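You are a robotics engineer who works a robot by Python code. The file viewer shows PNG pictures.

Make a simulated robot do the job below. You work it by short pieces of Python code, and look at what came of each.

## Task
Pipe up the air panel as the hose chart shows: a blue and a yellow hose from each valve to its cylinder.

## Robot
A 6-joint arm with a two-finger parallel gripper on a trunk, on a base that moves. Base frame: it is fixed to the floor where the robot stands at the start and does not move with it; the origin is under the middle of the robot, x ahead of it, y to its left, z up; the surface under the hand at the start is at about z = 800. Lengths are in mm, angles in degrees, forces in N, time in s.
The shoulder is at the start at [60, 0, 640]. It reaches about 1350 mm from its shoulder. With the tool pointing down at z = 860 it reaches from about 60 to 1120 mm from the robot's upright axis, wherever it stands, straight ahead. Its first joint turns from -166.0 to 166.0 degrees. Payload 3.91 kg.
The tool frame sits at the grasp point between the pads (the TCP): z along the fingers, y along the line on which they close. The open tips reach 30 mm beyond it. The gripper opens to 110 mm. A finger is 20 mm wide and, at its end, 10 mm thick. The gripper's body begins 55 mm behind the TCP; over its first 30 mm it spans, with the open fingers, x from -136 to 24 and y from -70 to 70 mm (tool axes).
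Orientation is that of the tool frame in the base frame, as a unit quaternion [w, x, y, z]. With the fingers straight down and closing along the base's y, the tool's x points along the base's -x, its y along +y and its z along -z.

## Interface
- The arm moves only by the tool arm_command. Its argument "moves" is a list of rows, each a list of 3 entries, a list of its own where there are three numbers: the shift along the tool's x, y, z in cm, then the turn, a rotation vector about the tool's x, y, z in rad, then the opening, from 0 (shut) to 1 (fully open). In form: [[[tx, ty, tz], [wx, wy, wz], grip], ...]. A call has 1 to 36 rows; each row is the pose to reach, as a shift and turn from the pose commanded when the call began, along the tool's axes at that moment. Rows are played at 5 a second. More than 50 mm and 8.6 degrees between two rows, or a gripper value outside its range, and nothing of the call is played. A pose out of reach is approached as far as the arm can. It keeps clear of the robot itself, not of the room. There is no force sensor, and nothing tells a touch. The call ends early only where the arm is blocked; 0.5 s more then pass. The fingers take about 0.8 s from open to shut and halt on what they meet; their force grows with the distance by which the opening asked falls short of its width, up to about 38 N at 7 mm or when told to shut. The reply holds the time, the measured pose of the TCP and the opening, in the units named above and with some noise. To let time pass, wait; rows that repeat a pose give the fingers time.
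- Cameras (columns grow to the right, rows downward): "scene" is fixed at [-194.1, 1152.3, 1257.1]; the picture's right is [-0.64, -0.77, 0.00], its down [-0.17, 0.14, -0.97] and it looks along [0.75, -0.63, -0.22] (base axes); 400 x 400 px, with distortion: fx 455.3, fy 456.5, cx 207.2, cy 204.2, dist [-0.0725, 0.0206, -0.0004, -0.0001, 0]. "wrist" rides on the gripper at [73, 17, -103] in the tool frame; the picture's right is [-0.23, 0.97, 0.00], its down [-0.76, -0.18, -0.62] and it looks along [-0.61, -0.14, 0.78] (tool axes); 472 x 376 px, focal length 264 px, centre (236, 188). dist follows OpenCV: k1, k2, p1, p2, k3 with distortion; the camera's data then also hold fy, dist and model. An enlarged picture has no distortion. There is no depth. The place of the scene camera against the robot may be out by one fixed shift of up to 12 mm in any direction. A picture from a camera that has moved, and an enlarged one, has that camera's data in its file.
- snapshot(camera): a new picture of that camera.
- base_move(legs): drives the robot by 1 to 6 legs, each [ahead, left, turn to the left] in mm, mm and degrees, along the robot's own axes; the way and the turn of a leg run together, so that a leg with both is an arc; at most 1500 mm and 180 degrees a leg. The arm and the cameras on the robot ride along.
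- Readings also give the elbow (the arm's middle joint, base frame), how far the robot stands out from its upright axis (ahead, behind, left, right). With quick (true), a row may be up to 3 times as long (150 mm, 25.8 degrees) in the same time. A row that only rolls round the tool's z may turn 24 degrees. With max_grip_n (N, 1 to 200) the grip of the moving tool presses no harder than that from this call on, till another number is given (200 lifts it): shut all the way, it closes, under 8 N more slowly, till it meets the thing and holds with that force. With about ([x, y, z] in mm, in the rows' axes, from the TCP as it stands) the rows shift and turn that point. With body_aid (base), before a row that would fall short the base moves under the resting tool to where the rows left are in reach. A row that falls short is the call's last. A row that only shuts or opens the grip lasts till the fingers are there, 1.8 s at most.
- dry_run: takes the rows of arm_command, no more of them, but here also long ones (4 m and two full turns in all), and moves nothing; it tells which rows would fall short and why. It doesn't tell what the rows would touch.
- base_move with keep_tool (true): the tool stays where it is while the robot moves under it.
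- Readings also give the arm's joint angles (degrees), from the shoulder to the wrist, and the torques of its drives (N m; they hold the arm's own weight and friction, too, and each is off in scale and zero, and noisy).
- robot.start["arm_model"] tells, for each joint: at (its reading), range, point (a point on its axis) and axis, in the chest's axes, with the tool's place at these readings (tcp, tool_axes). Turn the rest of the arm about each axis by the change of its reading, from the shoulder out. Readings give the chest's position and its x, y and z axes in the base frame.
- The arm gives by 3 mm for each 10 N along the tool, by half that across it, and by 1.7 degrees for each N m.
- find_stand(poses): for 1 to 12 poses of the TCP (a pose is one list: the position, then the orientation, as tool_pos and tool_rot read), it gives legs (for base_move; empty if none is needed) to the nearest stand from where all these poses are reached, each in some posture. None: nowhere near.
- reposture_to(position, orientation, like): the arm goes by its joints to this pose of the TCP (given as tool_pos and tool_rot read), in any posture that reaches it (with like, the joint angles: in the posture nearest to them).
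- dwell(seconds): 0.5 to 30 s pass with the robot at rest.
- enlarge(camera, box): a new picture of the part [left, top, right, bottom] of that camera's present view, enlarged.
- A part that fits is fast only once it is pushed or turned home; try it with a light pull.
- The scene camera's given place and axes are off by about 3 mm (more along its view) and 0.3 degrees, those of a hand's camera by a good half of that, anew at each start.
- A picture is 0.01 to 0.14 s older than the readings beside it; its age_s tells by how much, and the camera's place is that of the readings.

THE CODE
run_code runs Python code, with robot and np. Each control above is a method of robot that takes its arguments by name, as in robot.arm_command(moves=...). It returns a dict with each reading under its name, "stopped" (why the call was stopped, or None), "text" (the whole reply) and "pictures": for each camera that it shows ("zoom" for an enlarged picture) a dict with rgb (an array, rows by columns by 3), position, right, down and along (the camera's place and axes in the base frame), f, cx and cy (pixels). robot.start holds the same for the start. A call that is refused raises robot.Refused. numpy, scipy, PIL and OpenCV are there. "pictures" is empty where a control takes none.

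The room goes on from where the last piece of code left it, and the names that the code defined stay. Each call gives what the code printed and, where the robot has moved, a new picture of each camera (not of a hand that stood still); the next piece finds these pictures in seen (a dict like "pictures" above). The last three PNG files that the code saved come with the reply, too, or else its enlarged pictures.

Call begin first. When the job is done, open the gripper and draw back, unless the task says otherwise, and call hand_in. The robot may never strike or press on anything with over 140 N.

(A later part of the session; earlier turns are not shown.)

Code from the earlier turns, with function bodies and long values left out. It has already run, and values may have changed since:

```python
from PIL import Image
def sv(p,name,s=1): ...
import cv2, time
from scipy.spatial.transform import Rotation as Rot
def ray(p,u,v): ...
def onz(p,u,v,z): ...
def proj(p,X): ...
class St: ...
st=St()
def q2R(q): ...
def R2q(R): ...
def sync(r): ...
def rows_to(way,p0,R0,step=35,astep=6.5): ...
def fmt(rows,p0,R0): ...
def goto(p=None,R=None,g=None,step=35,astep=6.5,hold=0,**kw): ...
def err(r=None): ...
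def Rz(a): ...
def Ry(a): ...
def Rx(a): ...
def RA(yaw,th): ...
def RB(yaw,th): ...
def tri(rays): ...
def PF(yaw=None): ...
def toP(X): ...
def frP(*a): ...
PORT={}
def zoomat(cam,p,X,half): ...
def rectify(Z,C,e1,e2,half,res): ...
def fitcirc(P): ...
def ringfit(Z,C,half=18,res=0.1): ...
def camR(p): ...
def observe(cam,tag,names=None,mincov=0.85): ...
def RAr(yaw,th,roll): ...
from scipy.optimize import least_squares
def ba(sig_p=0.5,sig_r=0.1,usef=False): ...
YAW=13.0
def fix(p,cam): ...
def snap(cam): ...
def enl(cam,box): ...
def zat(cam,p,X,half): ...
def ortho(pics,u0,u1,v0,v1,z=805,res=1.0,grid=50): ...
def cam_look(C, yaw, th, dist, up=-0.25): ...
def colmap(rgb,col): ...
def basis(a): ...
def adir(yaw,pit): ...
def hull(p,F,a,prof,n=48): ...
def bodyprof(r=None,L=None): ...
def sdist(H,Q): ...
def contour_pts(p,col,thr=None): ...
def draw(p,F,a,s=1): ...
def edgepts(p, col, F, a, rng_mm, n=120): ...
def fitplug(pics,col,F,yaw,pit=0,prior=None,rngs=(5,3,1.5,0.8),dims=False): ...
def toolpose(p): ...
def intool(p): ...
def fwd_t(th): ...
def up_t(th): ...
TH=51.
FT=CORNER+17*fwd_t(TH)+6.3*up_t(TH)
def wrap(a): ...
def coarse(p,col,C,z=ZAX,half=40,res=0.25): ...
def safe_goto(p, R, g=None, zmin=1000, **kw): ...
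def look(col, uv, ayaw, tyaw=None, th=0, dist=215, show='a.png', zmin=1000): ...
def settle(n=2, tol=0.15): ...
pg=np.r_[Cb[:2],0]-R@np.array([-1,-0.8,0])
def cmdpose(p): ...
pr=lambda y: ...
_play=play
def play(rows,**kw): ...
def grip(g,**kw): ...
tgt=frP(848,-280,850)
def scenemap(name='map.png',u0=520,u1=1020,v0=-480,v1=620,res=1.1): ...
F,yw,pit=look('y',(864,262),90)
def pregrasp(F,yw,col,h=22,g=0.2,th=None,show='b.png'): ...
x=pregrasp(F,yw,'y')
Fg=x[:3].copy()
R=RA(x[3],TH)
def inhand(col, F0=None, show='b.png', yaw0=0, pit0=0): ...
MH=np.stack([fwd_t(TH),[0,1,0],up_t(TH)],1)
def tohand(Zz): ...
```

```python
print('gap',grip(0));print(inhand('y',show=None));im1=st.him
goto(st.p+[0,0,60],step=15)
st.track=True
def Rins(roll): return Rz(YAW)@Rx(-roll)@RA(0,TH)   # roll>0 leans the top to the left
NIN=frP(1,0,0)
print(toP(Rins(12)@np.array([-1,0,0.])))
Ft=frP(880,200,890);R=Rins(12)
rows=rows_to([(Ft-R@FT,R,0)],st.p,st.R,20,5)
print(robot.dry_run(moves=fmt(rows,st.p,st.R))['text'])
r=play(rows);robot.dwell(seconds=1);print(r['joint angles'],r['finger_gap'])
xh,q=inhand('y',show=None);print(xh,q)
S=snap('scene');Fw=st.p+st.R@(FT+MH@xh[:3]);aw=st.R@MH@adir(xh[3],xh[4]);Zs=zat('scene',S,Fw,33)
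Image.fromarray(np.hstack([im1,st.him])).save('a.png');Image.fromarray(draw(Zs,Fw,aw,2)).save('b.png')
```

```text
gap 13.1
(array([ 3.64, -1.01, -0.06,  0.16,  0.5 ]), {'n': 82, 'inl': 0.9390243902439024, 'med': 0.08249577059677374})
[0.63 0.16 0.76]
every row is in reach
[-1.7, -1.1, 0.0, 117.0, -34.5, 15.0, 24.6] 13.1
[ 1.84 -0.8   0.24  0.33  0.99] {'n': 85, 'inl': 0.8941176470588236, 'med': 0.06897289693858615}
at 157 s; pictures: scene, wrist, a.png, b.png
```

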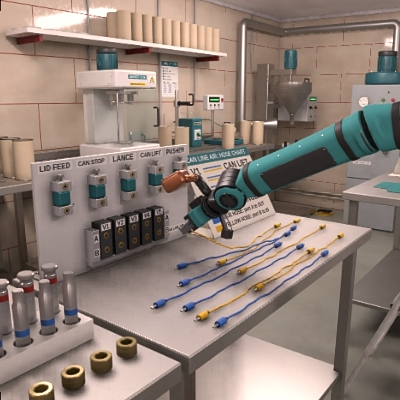

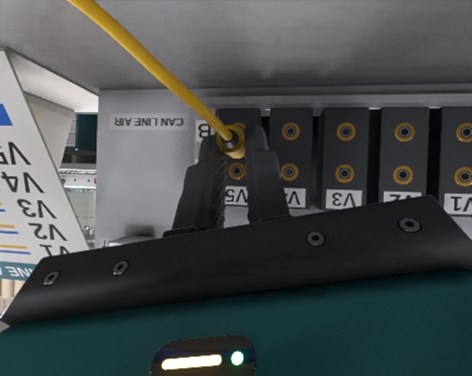

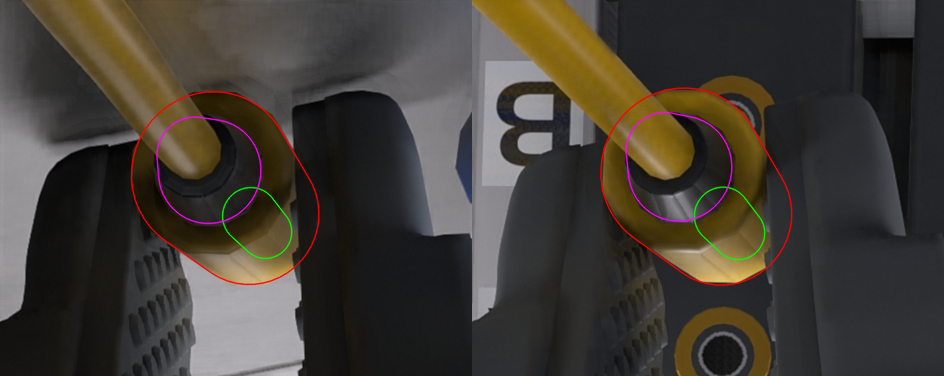

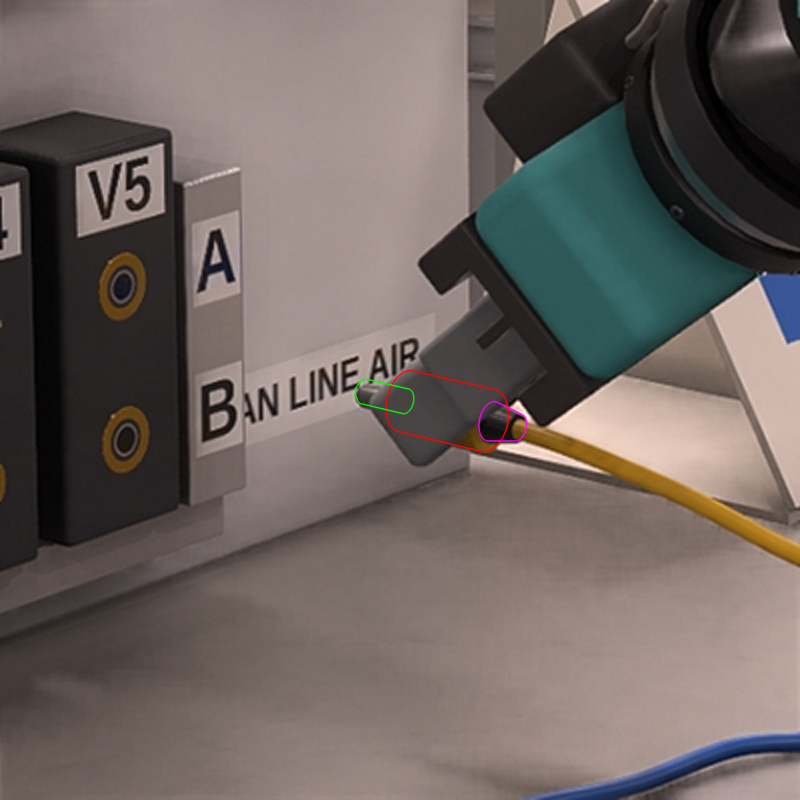

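```python
LOG=[]
def rd(s=0.5):
    r=robot.dwell(seconds=s);st.last=r;return r
def hand_pose(xh): return FT+MH@xh[:3],MH@adir(xh[3],xh[4])
def Rfor(xh,roll):
    R=Rins(roll);a=R@hand_pose(xh)[1];ax=np.cross(a,NIN)
    return Rot.from_rotvec(ax).as_matrix()@R
def port_offset(keys=None,maxn=7,verbose=True):
    W=snap('wrist');Wc=cmdpose(W);cand=[]
    for k,X in PORT.items():
        if k in DONE: continue
        if (X-Wc['position'])@Wc['along']<40: continue
        u,v=proj(Wc,X)[0];rp=9*Wc['f']/((X-Wc['position'])@Wc['along'])
        if not(rp<u<472-rp and rp<v<258-u*0.15-0.5*rp): continue
        if 178<u<292 and v>128: continue
        cand.append((np.hypot(u-236,v-140),k))
    obs=[]
    for _,k in sorted(cand)[:maxn]:
        X=PORT[k];dist=(X-Wc['position'])@Wc['along']
        u,v=proj(Wc,X)[0];half=max(32,17*Wc['f']/dist);hw=half*472/376
        box=np.array([u-hw,v-half,u+hw,v+half]);box[[0,2]]+=max(0,-box[0])-max(0,box[2]-472);box[[1,3]]+=max(0,-box[1])-max(0,box[3]-376)
        Zz=cmdpose(enl('wrist',box));f,im=ringfit(Zz,X,half=15)
        if f and f['cov']>=0.6: obs.append((k,f,Zz['position']))
    if not obs: return None
    def res(d):
        out=[]
        for k,f,o in obs:
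            X=PORT[k]+d;dd=f['X']-o;sc=((X-o)@NIN)/(dd@NIN);e=o+dd*sc-X
            out+=[toP(e)[1]/0.12,e[2]/0.12,(f['r']*sc-RRING)/0.06]
        return np.r_[out,d@NIN/2.]
    sol=least_squares(res,np.zeros(3),loss='soft_l1')
    if verbose: print('rings',[(k,round(f['r'],2)) for k,f,o in obs],'off',toP(sol.x),'rms',round(float(np.sqrt(np.mean(sol.fun**2))),2))
    return sol.x
DONE=[];RRING=8.45
def standoff(k,xh,roll,d,off=np.zeros(3),step=15,dz=0):
    R=Rfor(xh,roll);return goto(PORT[k]+off-d*NIN+[0,0,dz]-R@hand_pose(xh)[0],R,step=step)
xh[0]=1.0
st.track=True
standoff('V5B',xh,12,70);rd();st.track=False;off=port_offset()
for d in(50,35,25):
    r=standoff('V5B',xh,12,d,off);r=rd();print(d,r['joint torques'],r['joint angles']);off=port_offset()
S=snap('scene');Fw=st.p+st.R@hand_pose(xh)[0]-off;aw=st.R@hand_pose(xh)[1];Zs=zat('scene',S,Fw,33)
Image.fromarray(draw(Zs,Fw,aw,2)).save('b.png');sv(zat('scene',S,Fw+[0,0,140],33),'c.png',2)
```

```text
rings [('V4B', np.float64(8.47)), ('V3B', np.float64(8.48)), ('V2B', np.float64(8.44))] off [0.06 0.17 1.54] rms 0.46
50 [0.24, -40.37, 0.09, -19.54, -0.11, -0.67, 0.12] [-0.6, 5.1, 0.0, 112.9, -36.0, 13.9, 26.3]
rings [('V4B', np.float64(8.49)), ('V3B', np.float64(8.48))] off [-0.43  0.05  0.14] rms 0.25
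35 [0.09, -41.82, -0.14, -19.46, -0.11, -0.68, 0.13] [-0.7, 6.5, 0.0, 111.3, -36.1, 14.0, 26.5]
rings [('V4B', np.float64(8.52)), ('V3B', np.float64(8.52))] off [-1.05 -1.36  0.9 ] rms 0.32
25 [0.4, -42.68, 0.16, -20.08, -0.05, -0.67, 0.06] [-0.5, 7.3, 0.0, 110.3, -34.9, 14.1, 25.2]
rings [('V4B', np.float64(8.47)), ('V3B', np.float64(8.48))] off [-0.26 -0.49  0.58] rms 0.22
at 163 s; pictures: scene, wrist, b.png, c.png
```

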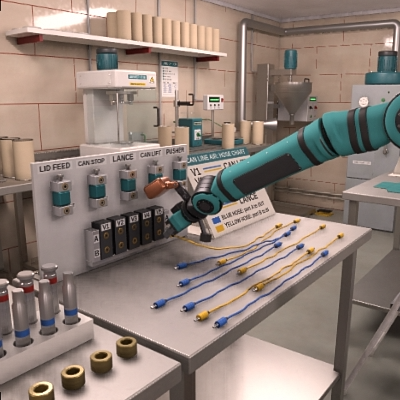

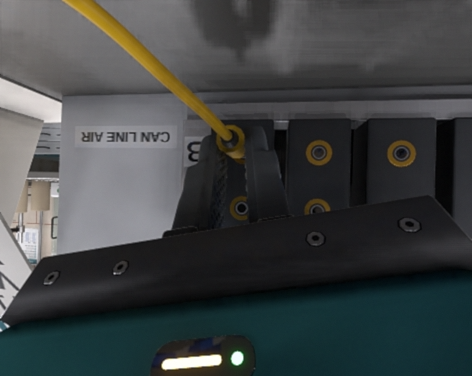

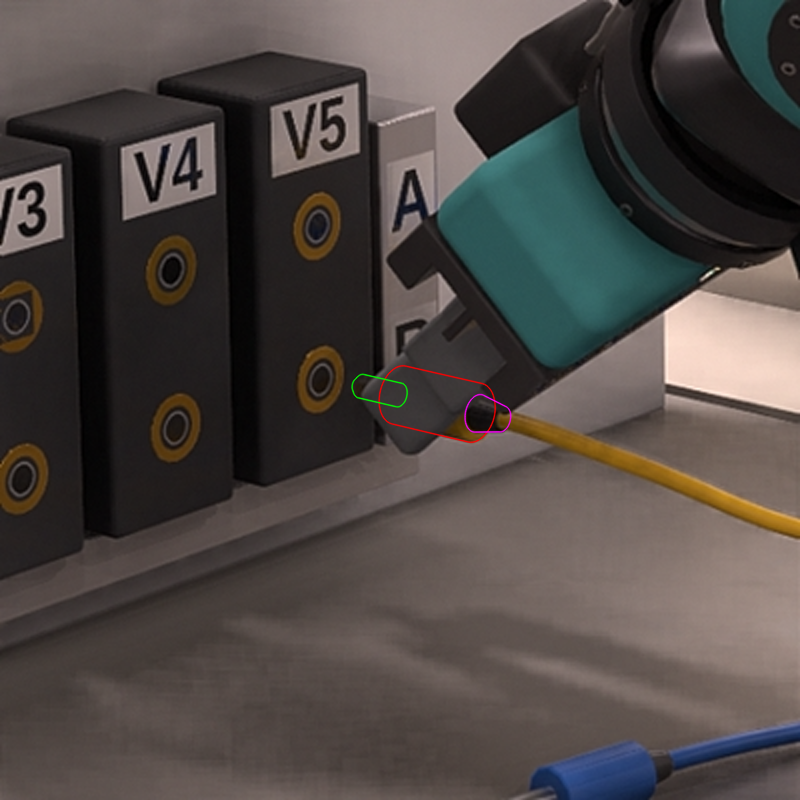

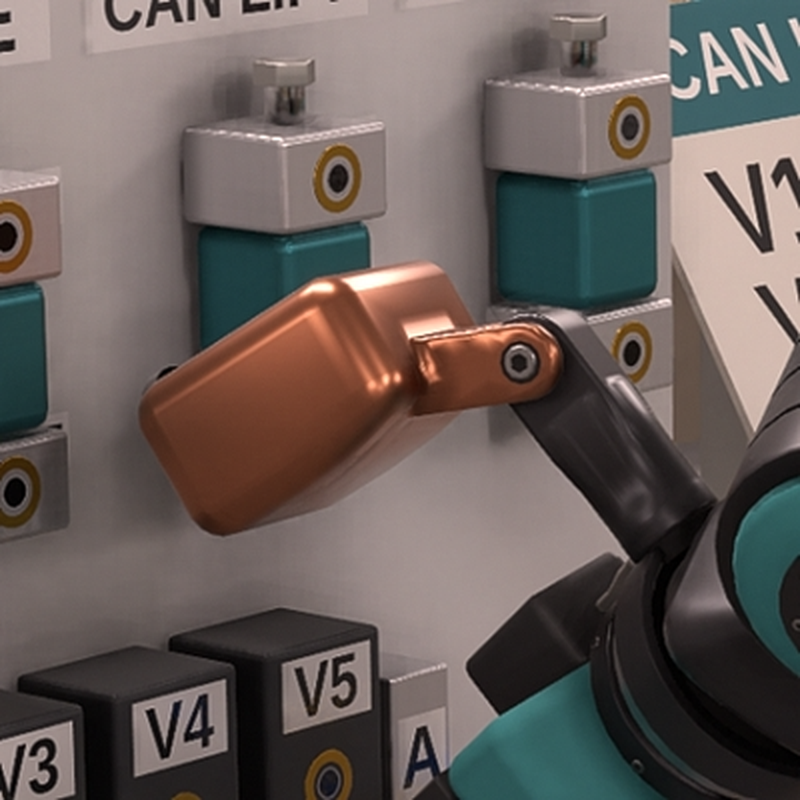

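```python
AM=robot.start['arm_model']
def jac(r,X):
    q=np.radians(np.array(r['joint angles'])-AM['at']);Rm=np.eye(3);tm=np.zeros(3)
    Cx=np.array(r['chest axes']).T;c0=np.array(r['chest position']);J=[]
    for i in range(7):
        w_=np.array(AM['axis'][i]);p_=np.array(AM['point'][i])
        if not w_.any(): J.append(np.zeros(3));continue
        w2=Rm@w_;p2=Rm@p_+tm
        J.append(np.cross(Cx@w2,(X-(c0+Cx@p2))/1000))
        Ri=Rot.from_rotvec(w2/np.linalg.norm(w2)*q[i]).as_matrix();Rm=Ri@Rm;tm=Ri@(tm-p2)+p2
    return np.array(J)
SIG=np.array([0.25,0.5,1,0.25,0.05,0.05,0.05])
def torq(n=3):
    return np.mean([rd()['joint torques'] for i in range(n)],0)
def force(tq,t0,X,du=0):
    d=tq-t0;d[1]+=0.092*du
    J=jac(st.last,X);return toP(np.linalg.lstsq(J/SIG[:,None],-d/SIG,rcond=None)[0])
off=frP(-0.5,-0.5,0.7);k='V5B'
standoff(k,xh,12,19,off);t0=torq(5)
for d in(15,12,9,6,3,1,0):
    standoff(k,xh,12,d,off,step=3);tq=torq();f=force(tq,t0,PORT[k],19-d);o=port_offset(verbose=False)
    print(d,'F',f,'true gap/lat',toP(o-off)+[d,0,0],tq-t0)
    if np.linalg.norm(f)>12: break
S=snap('scene');sv(zat('scene',S,PORT[k],33),'b.png',2)
```

```text
15 F [ 0.11 -0.42  0.09] true gap/lat [15.22 -0.6   0.25] [-0.17 -0.48 -0.15  0.19  0.08 -0.05 -0.04]
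12 F [ 0.71 -0.3  -0.15] true gap/lat [11.94  0.29 -0.35] [ 0.05 -1.19 -0.06  0.3   0.12 -0.   -0.04]
9 F [-1.76 -1.49  1.55] true gap/lat [ 9.48  0.01 -0.2 ] [-1.48  1.   -0.37  0.3   0.04 -0.19 -0.  ]
6 F [-2.83 -0.71  1.14] true gap/lat [ 7.18  0.01 -0.15] [-0.64  0.46  0.09 -0.32  0.07 -0.31 -0.08]
3 F [-3.93 -1.02  1.42] true gap/lat [ 5.01  0.02 -0.14] [-1.16  1.01  0.08 -0.79  0.04 -0.42 -0.  ]
1 F [-7.59  0.77  1.97] true gap/lat [ 4.15  0.05 -0.32] [ 0.29  2.07 -0.26 -1.72 -0.06 -0.62  0.01]
0 F [-9.56  0.92  2.3 ] true gap/lat [ 3.49  0.05 -0.31] [ 0.17  3.04 -0.09 -2.5  -0.1  -0.79  0.04]
at 181 s; pictures: scene, wrist, b.png
```

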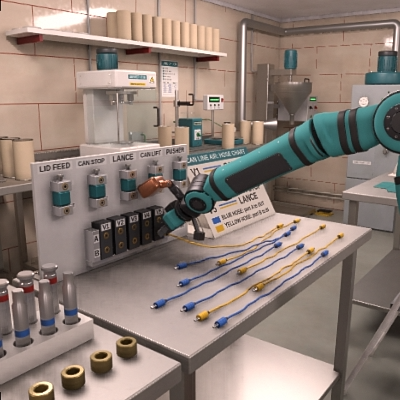

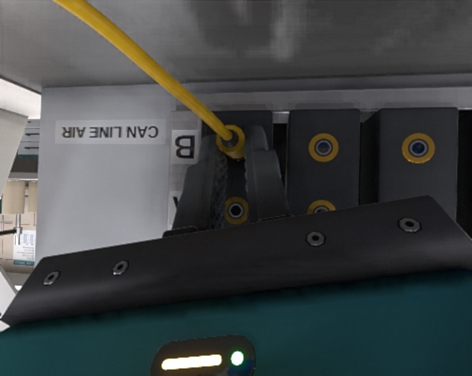

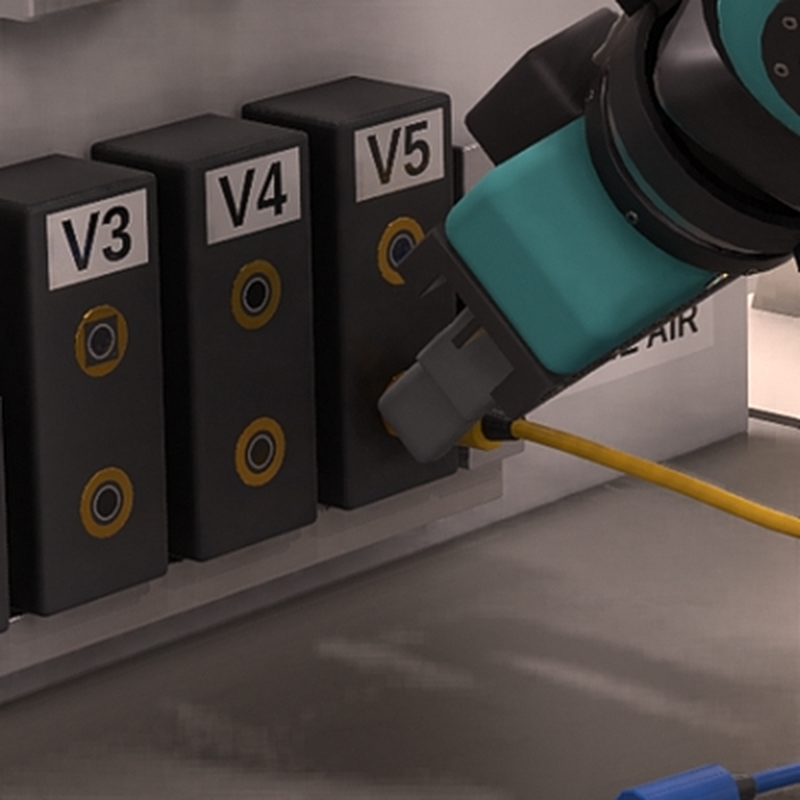

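```python
for d in(-1,-2,-3,-4,-5,-6):
    standoff(k,xh,12,d,off,step=3);tq=torq();f=force(tq,t0,PORT[k],19-d);o=port_offset(verbose=False)
    print(d,'F',f,'true gap/lat',toP(o-off)+[d,0,0],tq-t0)
    if np.linalg.norm(f)>22: break
print(inhand('y',show='a.png'))
S=snap('scene');sv(zat('scene',S,PORT[k],33),'b.png',2)
```

```text
-1 F [-11.14   0.14   2.22] true gap/lat [ 2.72 -0.02 -0.25] [-0.64  3.43 -0.14 -3.28 -0.11 -1.11 -0.01]
-2 F [-9.09  0.67  3.83] true gap/lat [ 1.16  0.07 -0.25] [ 0.11  3.87  0.07 -1.11 -0.   -0.55  0.  ]
-3 F [-8.1   0.67  1.73] true gap/lat [ 0.6   0.07 -0.25] [ 0.26  1.67  0.02 -2.16 -0.02 -0.75 -0.04]
-4 F [-7.77 -0.16  1.09] true gap/lat [-0.9   0.03 -0.21] [-0.71  1.32 -0.24 -2.73 -0.08 -0.87 -0.06]
-5 F [-9.29 -0.79  0.84] true gap/lat [-1.24  0.04 -0.21] [-1.37  1.81  0.25 -3.92 -0.   -1.17 -0.01]
-6 F [-11.08  -0.82   0.79] true gap/lat [-1.22  0.04 -0.19] [-1.42  2.05 -0.27 -4.6  -0.01 -1.44  0.01]
(array([ 0.05, -1.06,  1.37, -0.98,  2.75]), {'n': 89, 'inl': 0.8764044943820225, 'med': 0.09541716119359937})
at 192 s; pictures: scene, wrist, a.png, b.png
```

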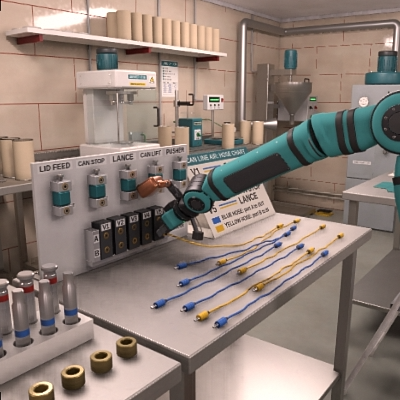

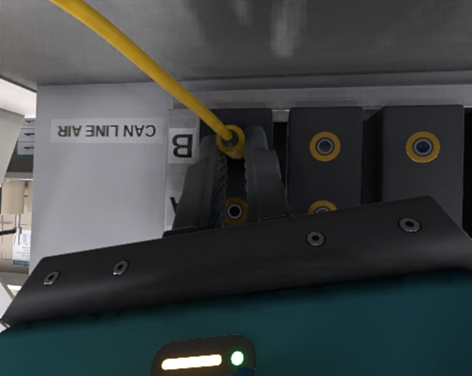

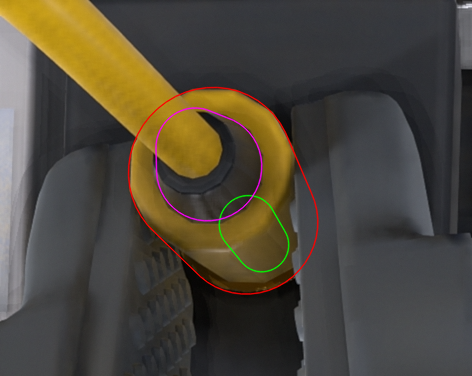

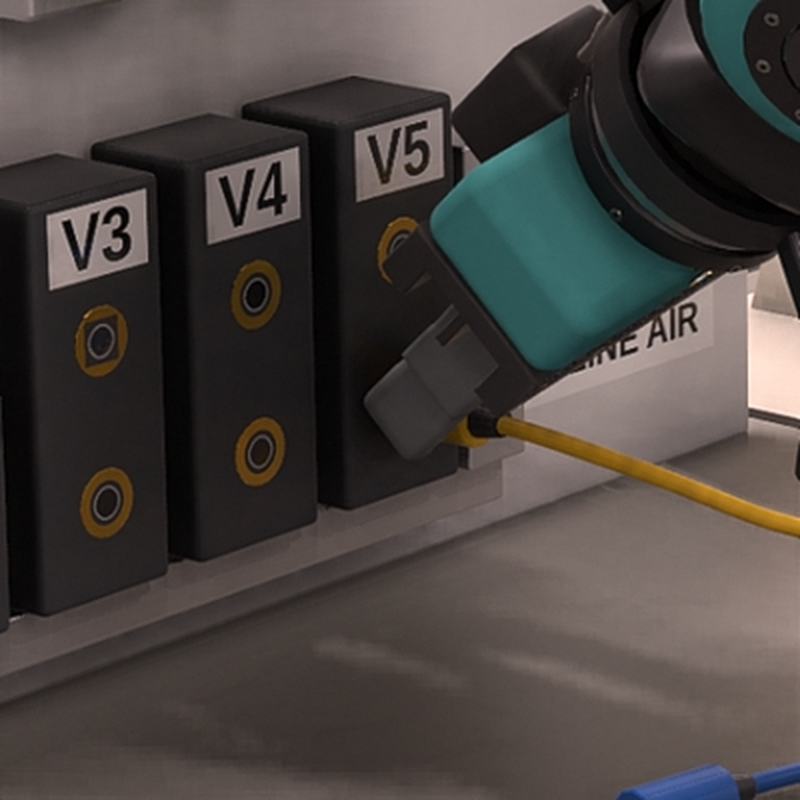

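```python
for d in(-8,-3,-1,0.5,1.5,-1.5):
    standoff(k,xh,12,d,off,step=3);tq=torq();f=force(tq,t0,PORT[k],19-d);o=port_offset(verbose=False)
    print(d,'F',f,'true gap/lat',toP(o-off)+[d,0,0])
print(grip(0.2))
goto(st.p-12*NIN+[0,0,8],step=6);goto(st.p-30*NIN+[0,0,45],step=15);DONE.append(k)
st.track=True
goto(st.p-120*NIN+[0,0,100],RA(YAW,30))
S=snap('scene');Zs=zat('scene',S,PORT[k],33);sv(Zs,'b.png',2);Image.fromarray(draw(Zs,PORT[k],NIN,2)).save('c.png')
pics=scenemap()
```

```text
-8 F [-29.22  -5.28   2.3 ] true gap/lat [-1.63  0.01 -0.92]
-3 F [-2.06 -0.51  0.7 ] true gap/lat [-1.9   0.03 -0.63]
-1 F [2.35 0.19 3.38] true gap/lat [-1.52  0.1  -0.52]
0.5 F [ 6.28 -0.4   3.44] true gap/lat [-1.49  0.12 -0.56]
1.5 F [ 7.1  -0.95  2.95] true gap/lat [-1.28  0.07 -0.44]
-1.5 F [ 0.63 -0.57  3.61] true gap/lat [-1.4   0.05 -0.45]
22.2
at 209 s; pictures: scene, wrist, b.png, c.png, map.png
```

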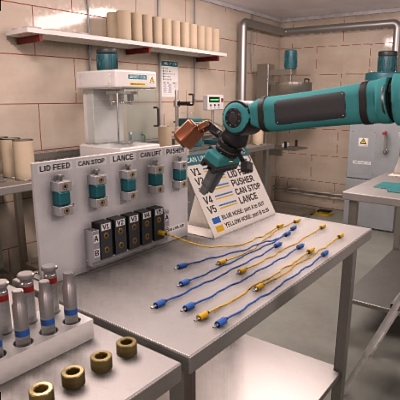

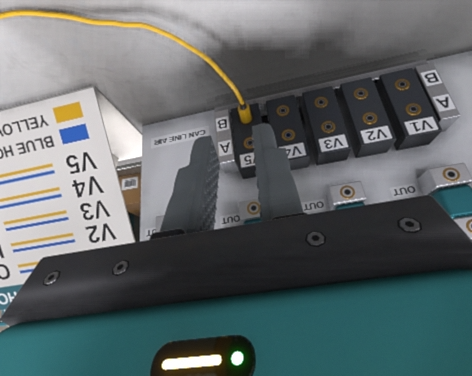

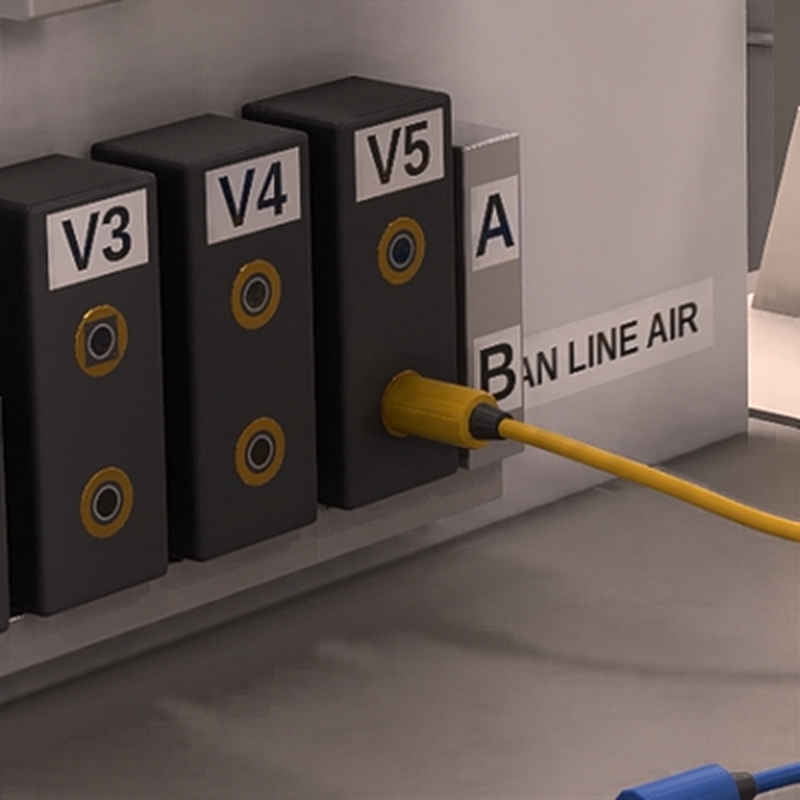

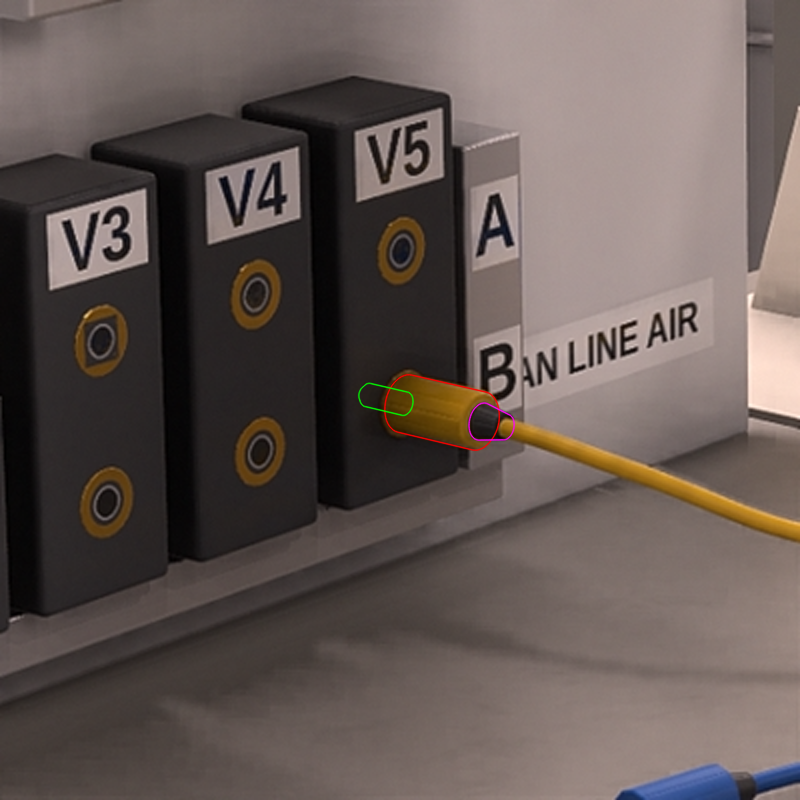

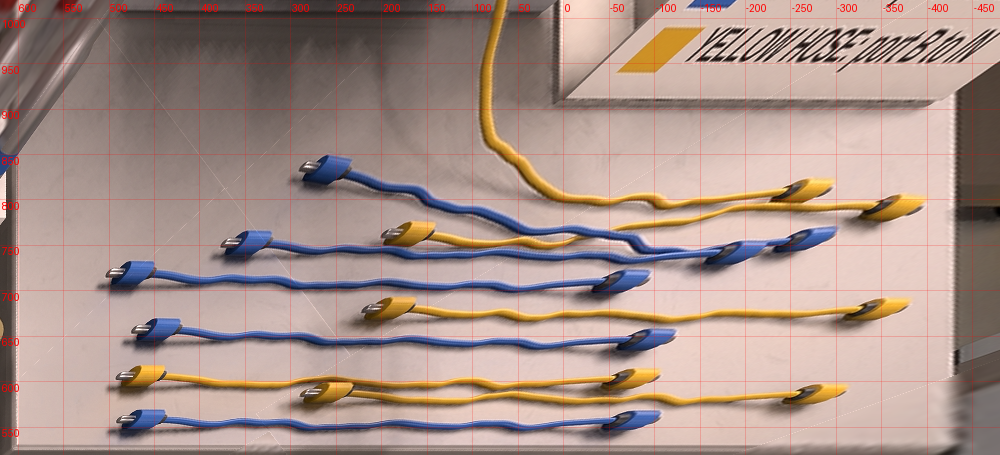

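```python
ROLL={'V1':15,'V2':-5,'V3':14,'V4':-8,'V5':12}
def inhand(col,x0=None,xs=1.0):
    W=snap('wrist');t,Rt=toolpose(W);Zh=tohand(intool(zat('wrist',W,t+Rt@(FT-13*fwd_t(TH)),32)))
    x0=np.array([xs,-0.7,0,0,0.]) if x0 is None else x0
    x,q=fitplug([Zh],col,x0[:3],x0[3],x0[4],prior=lambda y:np.array([(y[0]-xs)/0.15,y[3]/1.0,y[4]/3.0]),rngs=(3,2,1.2,0.7))
    st.him=draw(Zh,x[:3],adir(x[3],x[4]));st.Zh=Zh
    return x[:5],q
def grasp(x,col,g=0.19,lift=70,dz=0):
    st.track=False
    Fg=x[:3].copy();R=RA(x[3],TH)
    goto(Fg+[0,0,20]-R@FT,R,g=g);goto(Fg+[0,0,7]-R@FT,R,step=8);t0=torq(2)
    goto(Fg+[0,0,dz]-R@FT,R,step=4);tq=torq(2);f=force(tq,t0,Fg)
    xh,q=inhand(col);im0=st.him;print('down F',f,'plug',xh,q)
    if abs(xh[1]+0.8)>1.6 or xh[2]<-1.5:
        goto(st.p+st.R@MH@np.array([0,xh[1]+0.8,min(0,xh[2]) if f[2]<3 else 0]))
    gap=grip(0);goto(st.p+[0,0,lift],step=15);rd();st.track=True
    xh,q=inhand(col);print('gap',gap,st.last['finger_gap'],'held',xh,q)
    st.gim=np.hstack([im0,st.him]);return xh
def carry(k,xh,via=None,d=100,dz=45):
    roll=ROLL.get(k[:2],0);R=Rfor(xh,roll);fp=hand_pose(xh)[0]
    way=[]
    for (u,v,z,ya) in via or []:
        Rv=RA(YAW+ya,TH);way.append((frP(u,v,z)-Rv@fp,Rv,0))
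    way.append((PORT[k]-d*NIN+[0,0,dz]-R@fp,R,0))
    r=play(rows_to(way,st.p,st.R,22,5));rd(1);return r
def insert(k,xh,col,tries=3):
    roll=ROLL.get(k[:2],0);st.track=True
    standoff(k,xh,roll,60,dz=24);rd();st.track=False
    x2,q=inhand(col,xh);print('in hand',x2,q,st.last['finger_gap'],st.last['joint angles']);him=st.him
    if q['inl']>0.7 and q['n']>55: xh=x2
    offs=[];off=np.zeros(3)
    for d,dz in((48,24),(38,24),(30,22),(26,0),(21,0)):
        standoff(k,xh,roll,d,off,dz=dz);rd();o=port_offset(verbose=False,maxn=4)
        if o is not None: offs.append(o);off=np.mean(offs,0)
    print('offs',np.array([toP(o) for o in offs]).round(1).tolist())
    assert len(offs)>=2 and np.linalg.norm(off)<6
    def step(d):
        standoff(k,xh,roll,d,off,step=3);f=force(torq(),t0,PORT[k],19-d);o=port_offset(verbose=False,maxn=2)
        g=None if o is None else toP(o-off)+[d,0,0]
        print(f'  d {d}: F',f.round(1),'gap',None if g is None else g.round(1));return f,g
    for tr in range(tries):
        standoff(k,xh,roll,19,off);t0=torq(4);ok=True
        for d in(12,9,6.5):
            f,g=step(d)
            if -f[0]>7.5: ok=False;break
        if ok: break
        print('blocked, backing off')
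    else:
        standoff(k,xh,roll,30,off);raise RuntimeError('jam')
    for d in(2,-1,-3,-4.5,-5.5,-6.5,-7.5,-8.5):
        f,g=step(d)
        if -f[0]>14 and d<=-4 or -f[0]>24: break
    step(-1.5);f,g=step(2);held=f[0]>4.5
    step(-2);st.ins=(k,xh,roll,off,t0);st.him=him
    return held
def release(k,g=0.2,away=True):
    grip(g);goto(st.p-12*NIN+[0,0,8],step=6);goto(st.p-25*NIN+[0,0,45],step=15);DONE.append(k);st.track=True
    if away: goto(st.p-120*NIN+[0,0,80],RA(YAW,30))
def check(k,col):
    S=snap('scene');Zs=zat('scene',S,PORT[k]-13*NIN,33);return draw(Zs,PORT[k]+0.7*NIN,NIN)
def save(name,*ims):
    h=min(i.shape[0] for i in ims);Image.fromarray(np.hstack([i[(i.shape[0]-h)//2:(i.shape[0]-h)//2+h] for i in ims])).save(name)
F,yw,pit=look('b',(835,263),80,show=None)
x=pregrasp(F,yw,'b',show=None);save('a.png',st.lookim,st.preim)
```

```text
look [833.32 277.94 807.73] yaw 79.6 pit -0.1 {'n': 104, 'inl': 0.7884615384615384, 'med': 0.08153496292332077} area 389
pre [834.71 278.4  808.69] d [ 0.7  -1.28  0.96] -0.0 -0.1 {'n': 110, 'inl': 1.0, 'med': 0.0880661503481612} [10.7, 12.2, 0.0, 107.3, 54.7, 72.4, -114.4]
at 218 s; pictures: scene, wrist, a.png
```

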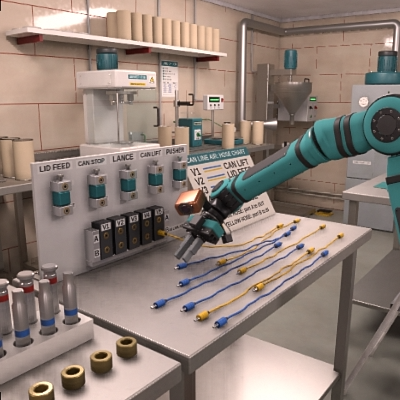

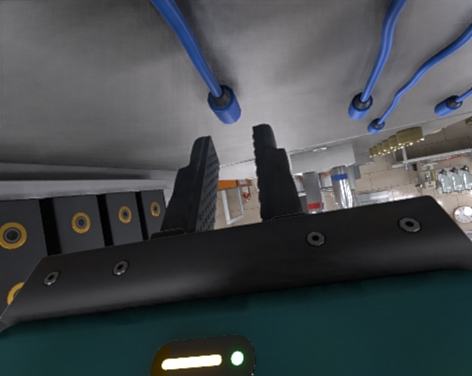

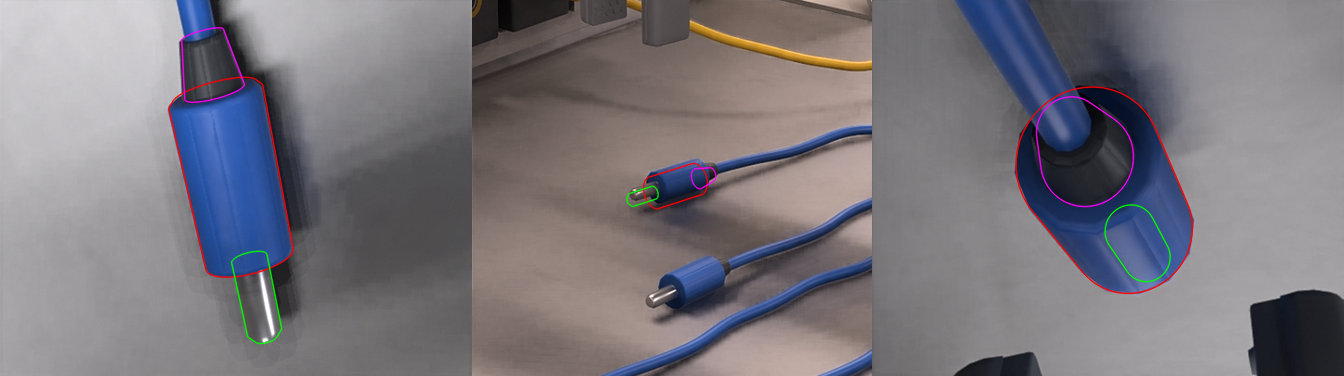

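```python
xh=grasp(x,'b',lift=110);carry('V5A',xh)
held=insert('V5A',xh,'b');print('held',held)
if held: release('V5A')
save('a.png',st.gim,st.him,check('V5A','b'))
if held: scenemap()
```

```text
down F [0.87 0.89 2.18] plug [ 1.   -0.42  0.03  0.22  0.48] {'n': 103, 'inl': 0.9902912621359223, 'med': 0.06955323209587855}
gap 13.7 13.7 held [ 0.96 -1.04  0.73  0.41  1.17] {'n': 85, 'inl': 0.9058823529411765, 'med': 0.1265591149489174}
in hand [ 0.83 -0.76  0.69  1.16  1.46] {'n': 88, 'inl': 0.8977272727272727, 'med': 0.10826173219157469} 13.7 [-0.7, 2.1, 0.0, 109.5, -25.5, 19.5, 15.3]
offs [[-0.3, 1.0, 1.6], [-0.4, 0.8, 1.1], [0.0, -0.1, 1.3], [-0.4, 0.3, 1.5], [-0.4, -0.1, 1.8]]
  d 12: F [ 0.8 -0.1 -0.3] gap [11.4  0.2  0.6]
  d 9: F [ 0.5 -0.3 -0.4] gap [ 8.8 -0.3  0.5]
  d 6.5: F [-1.7 -0.6 -0.2] gap [6.6 0.  0.3]
  d 2: F [-6.4 -3.3 -1.6] gap [ 1.4 -0.6 -1. ]
  d -1: F [-13.3   0.3   6.8] gap [-2.1 -0.8 -2.2]
  d -3: F [-5.3 -5.2  2.1] gap [-4.7 -1.1 -2.6]
  d -4.5: F [-28.1  -2.2   9.6] gap [-4.  -1.1 -3.6]
  d -1.5: F [6.5 0.1 1.4] gap [-3.8 -1.1 -3.7]
  d 2: F [0.5 0.8 2.6] gap [ 2.4 -1.2 -3.9]
  d -2: F [-4.1  0.9 -0.4] gap [ 0.6 -1.1 -4. ]
held False
at 268 s; pictures: scene, wrist, a.png
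```

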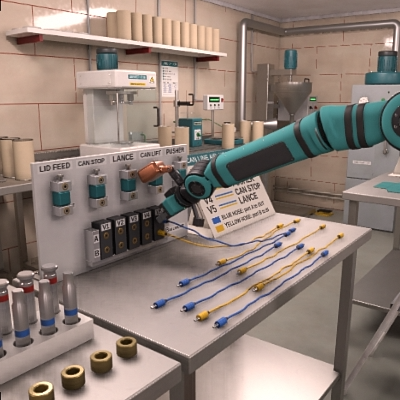

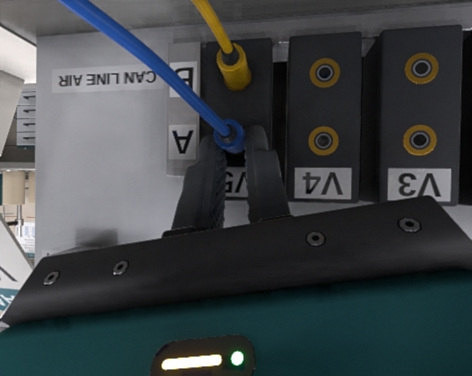

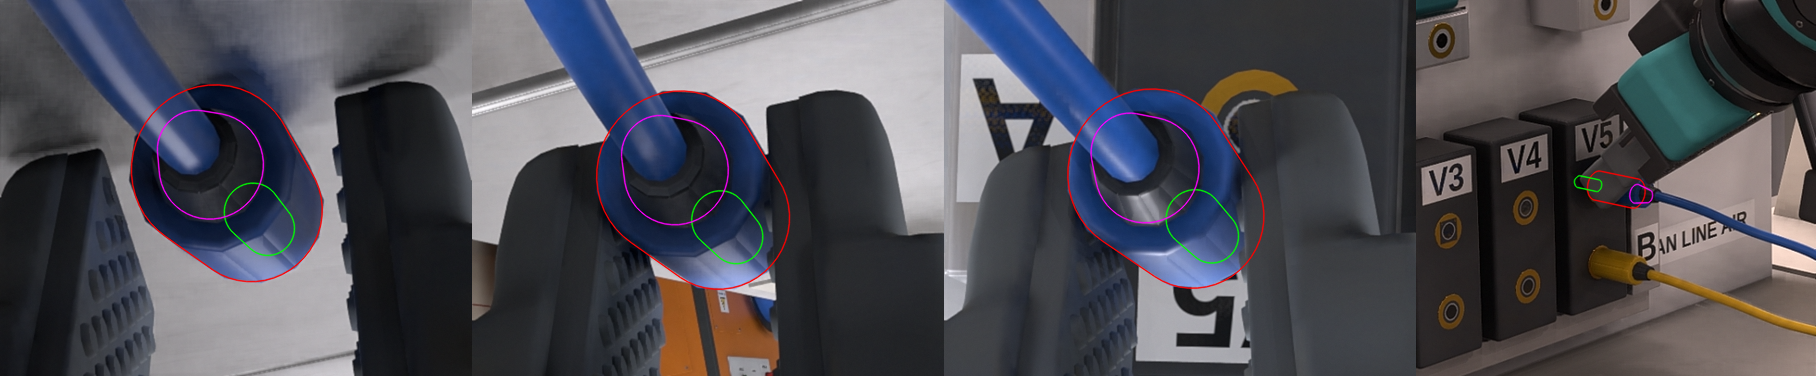

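```python
W=snap('wrist');t,Rt=toolpose(W);Zh=tohand(intool(zat('wrist',W,t+Rt@(FT-13*fwd_t(TH)),32)))
x2,q=fitplug([Zh],'b',xh[:3]-[0,0,2],0,-3,prior=lambda y:np.array([(y[0]+1)/2,y[3]/1.0,y[4]/10.0]));print(x2,q,rd()['finger_gap'])
S=snap('scene');Zs=zat('scene',S,PORT['V5A']-13*NIN,33)
save('a.png',cv2.resize(Zh['rgb'],None,fx=2,fy=2,interpolation=cv2.INTER_CUBIC),draw(Zh,x2[:3],adir(x2[3],x2[4]),2));sv(Zs,'b.png',2)
```

```text
[-4.62 -0.86 -2.36 -0.8  -2.32  7.4  26.  ] {'n': 105, 'inl': 0.7904761904761904, 'med': 0.10408959973450854} 13.6
at 268 s; pictures: scene, wrist, a.png, b.png
```

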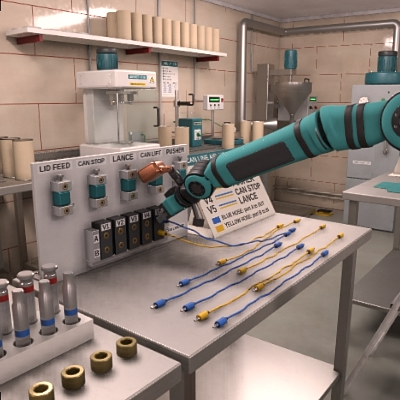

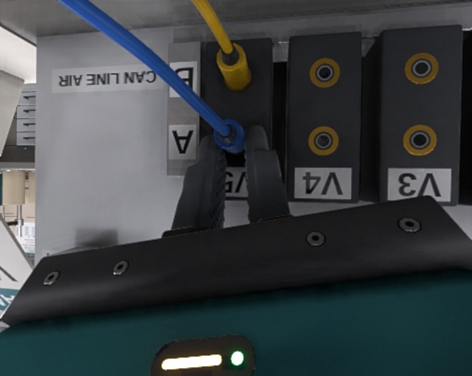

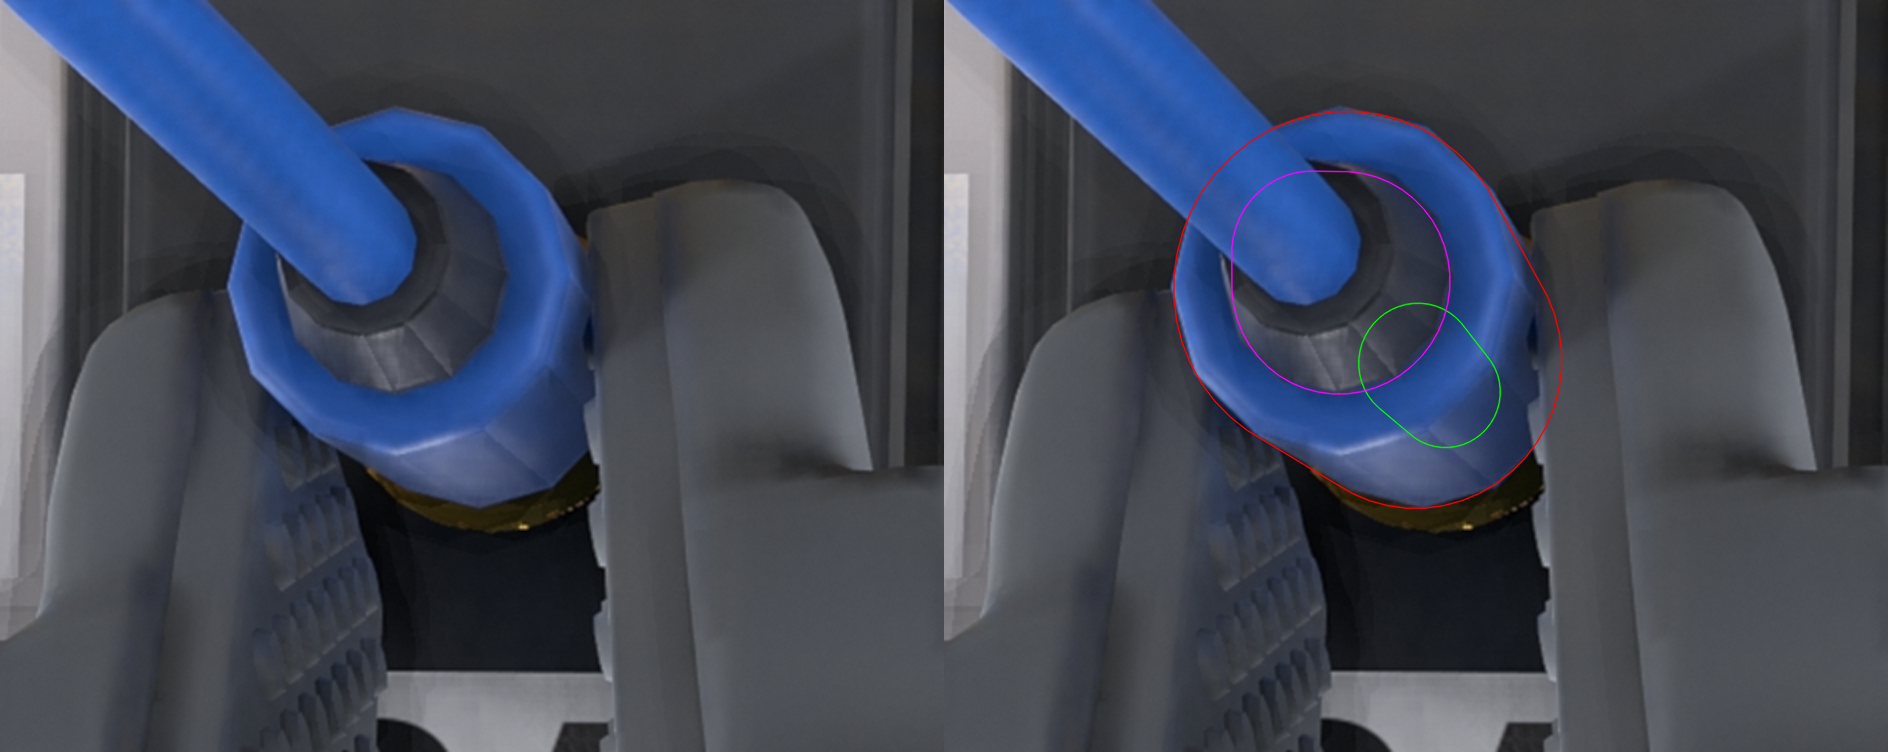

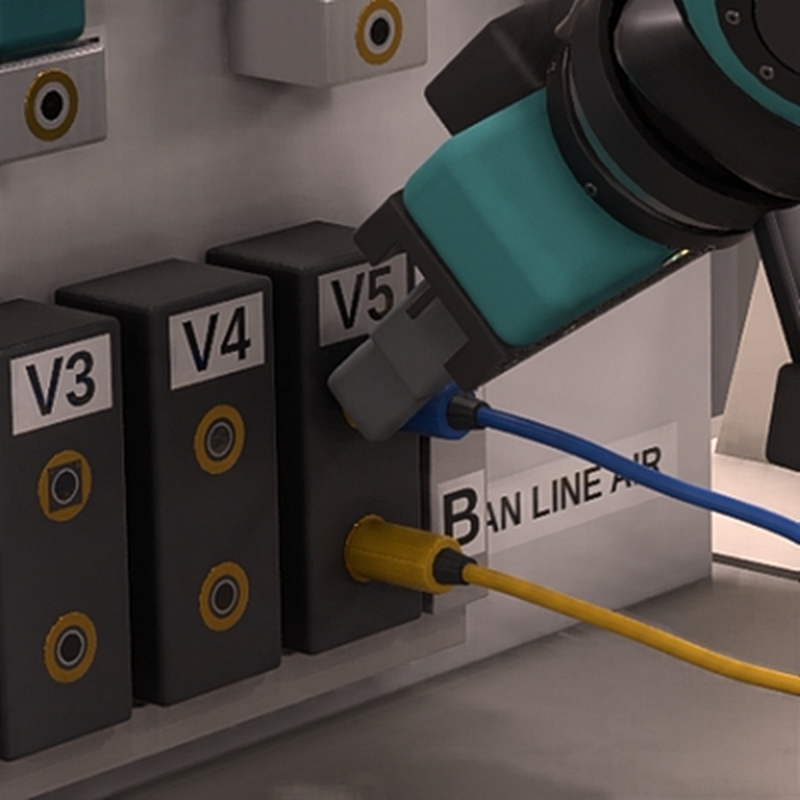

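```python
k,xh,roll,off,t0=st.ins
r=rd();e,er=err(r);print(toP(e),toP(er),r['joint angles'],torq()-t0)
print('off',toP(off));o=port_offset()
t,Rt=toolpose(snap('wrist'));print(toP(t-st.p),toP(np.degrees(Rot.from_matrix(Rt@st.R.T).as_rotvec())))
print(grip(0.19))
r=rd();e,er=err(r);print(toP(e),toP(er),torq()-t0);o=port_offset()
S=snap('scene');Zs=zat('scene',S,PORT['V5A']-13*NIN,33)
x3,q=inhand('b',x2[:5],xs=-4.6);print(x3,q)
save('a.png',st.him,Zs['rgb'],zat('scene',S,PORT['V5A']+[0,0,140],33)['rgb'])
```

```text
[-3.16 -1.44  1.42] [ 0.64 -1.28  0.68] [-0.5, 7.9, 0.0, 105.1, -27.2, 17.0, 17.8] [ 0.93 -1.12  0.25 -2.2  -0.08 -0.55  0.01]
off [-0.3   0.39  1.45]
rings [('V4A', np.float64(8.29)), ('V4B', np.float64(8.33)), ('V3A', np.float64(8.23)), ('V3B', np.float64(8.29))] off [ 3.57 -0.72 -3.23] rms 1.65
[-4.57  0.26  2.4 ] [ 0.78 -1.2   0.69]
20.4
[-2.65 -1.87  1.32] [ 0.49 -2.05  0.61] [-0.08 -1.86  0.03  0.28  0.05 -0.02  0.01]
rings [('V4A', np.float64(8.38)), ('V4B', np.float64(8.46)), ('V3A', np.float64(8.32)), ('V3B', np.float64(8.41))] off [ 1.57 -0.53 -3.23] rms 1.55
[-4.82 -0.8  -3.48  1.63  1.42] {'n': 106, 'inl': 0.8867924528301887, 'med': 0.08496437711121645}
at 274 s; pictures: scene, wrist, a.png
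```

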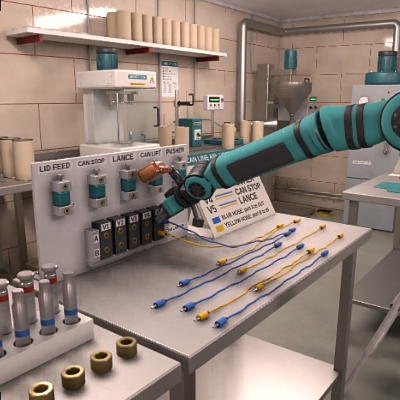

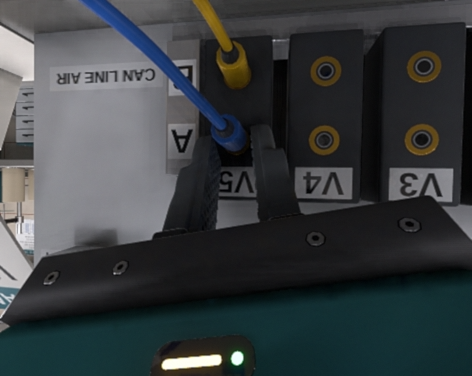

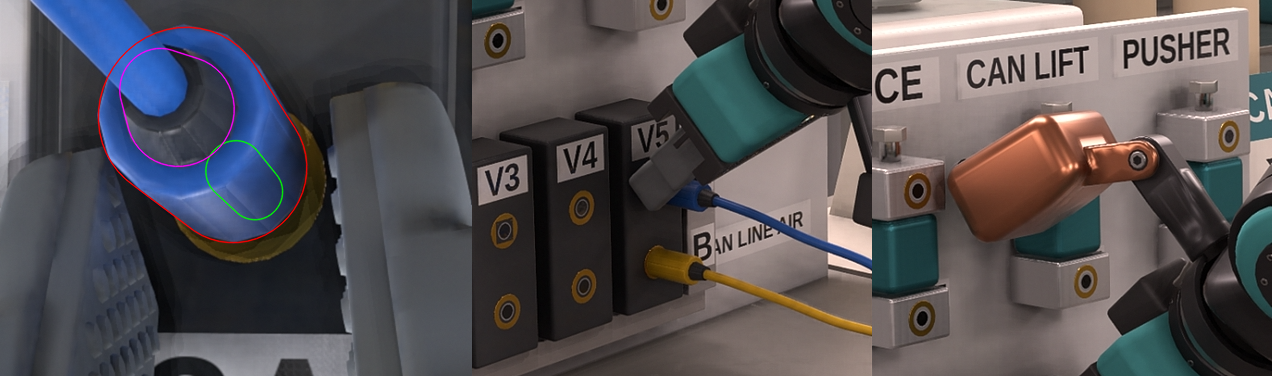

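```python
p_keep=st.p.copy()
for i in range(4):
    goto(st.p-4*NIN,step=4);r=rd();e,er=err(r);print(toP(e),toP(er),r['joint angles'],torq(2)-t0)
o=port_offset()
S=snap('scene');Zs=zat('scene',S,PORT['V5A']-13*NIN,33)
save('a.png',Zs['rgb'],zat('scene',S,PORT['V5A']+[0,0,140],33)['rgb'])
```

```text
[-3.09 -0.23  1.72] [ 0.57 -1.89  0.74] [-0.5, 7.6, 0.0, 105.8, -29.0, 16.1, 19.6] [ 0.24 -0.68  0.01  0.41  0.05 -0.08  0.04]
[-2.93 -2.63  1.82] [ 0.61 -2.01  0.64] [-0.4, 7.2, 0.0, 106.2, -29.1, 16.0, 19.6] [-0.02 -0.52 -0.09  0.03  0.02 -0.06  0.02]
[-2.47 -1.5   0.42] [ 0.67 -1.9   0.79] [-0.5, 6.9, 0.0, 106.6, -29.4, 16.0, 20.0] [ 0.49 -0.72  0.06  0.04  0.02 -0.03  0.02]
[-0.42  0.28  0.12] [ 0.57 -1.89  0.74] [-0.6, 6.6, 0.0, 107.0, -29.7, 15.9, 20.4] [ 0.09  0.61  0.59 -0.02  0.02  0.02 -0.06]
rings [('V4A', np.float64(8.45)), ('V4B', np.float64(8.51)), ('V3A', np.float64(8.38)), ('V3B', np.float64(8.47))] off [ 0.56 -1.2  -2.41] rms 1.49
at 282 s; pictures: scene, wrist, a.png
```

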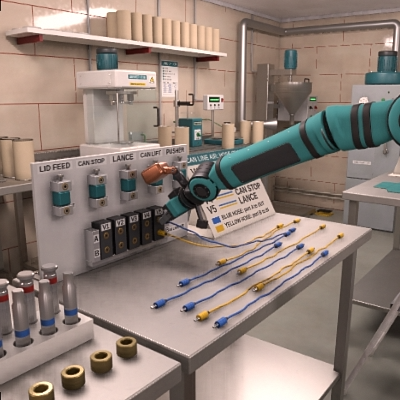

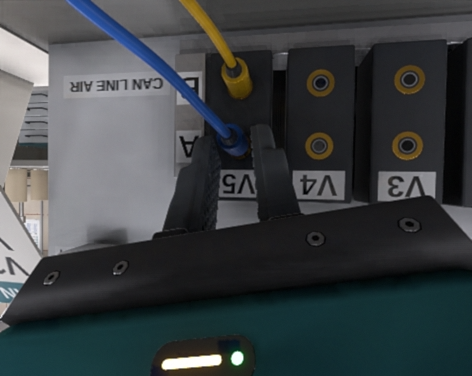

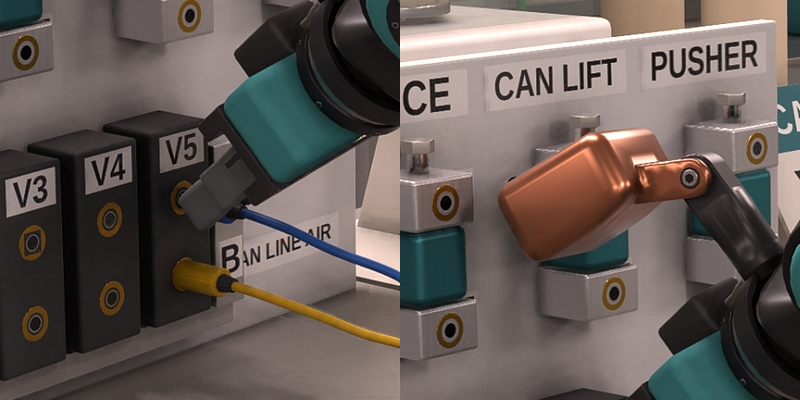

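```python
goto(st.p-15*NIN+[0,0,30],step=8);r=rd();e,er=err(r);print(toP(e),toP(er))
Rk=st.R.copy();pk=st.p.copy()
for ang in(-6,0,6,0):
    goto(pk,Rot.from_rotvec(frP(0,1,0)*np.radians(ang)).as_matrix()@Rk) if ang<=0 else goto(pk-20*NIN,Rot.from_rotvec(frP(0,1,0)*np.radians(ang)).as_matrix()@Rk)
    r=rd();e,er=err(r);print(ang,toP(e),toP(er),r['joint angles'])
print(np.abs(st.R@st.R.T-np.eye(3)).max())
S=snap('scene');save('a.png',cv2.resize(check('V5A','b'),None,fx=2,fy=2))
```

```text
[-4.79 -1.4   0.82] [ 0.57 -1.89  0.74]
-6 [-4.73 -2.03  1.22] [ 0.6  -1.62  0.75] [-0.4, 3.6, 0.0, 109.2, -40.3, 11.9, 31.4]
0 [-3.52 -2.11 -0.08] [ 0.61 -2.01  0.64] [-0.5, 4.2, 0.0, 106.7, -25.6, 18.4, 16.1]
6 [-4.07 -1.78 -0.98] [ 0.81 -1.73  0.7 ] [-0.4, 3.3, 0.0, 106.0, -18.0, 25.7, 8.0]
0 [-4.21 -2.87  1.42] [ 0.56 -1.92  0.48] [-0.5, 4.3, 0.0, 106.6, -25.8, 18.5, 16.3]
1.3322676295501878e-15
at 289 s; pictures: scene, wrist, a.png
```

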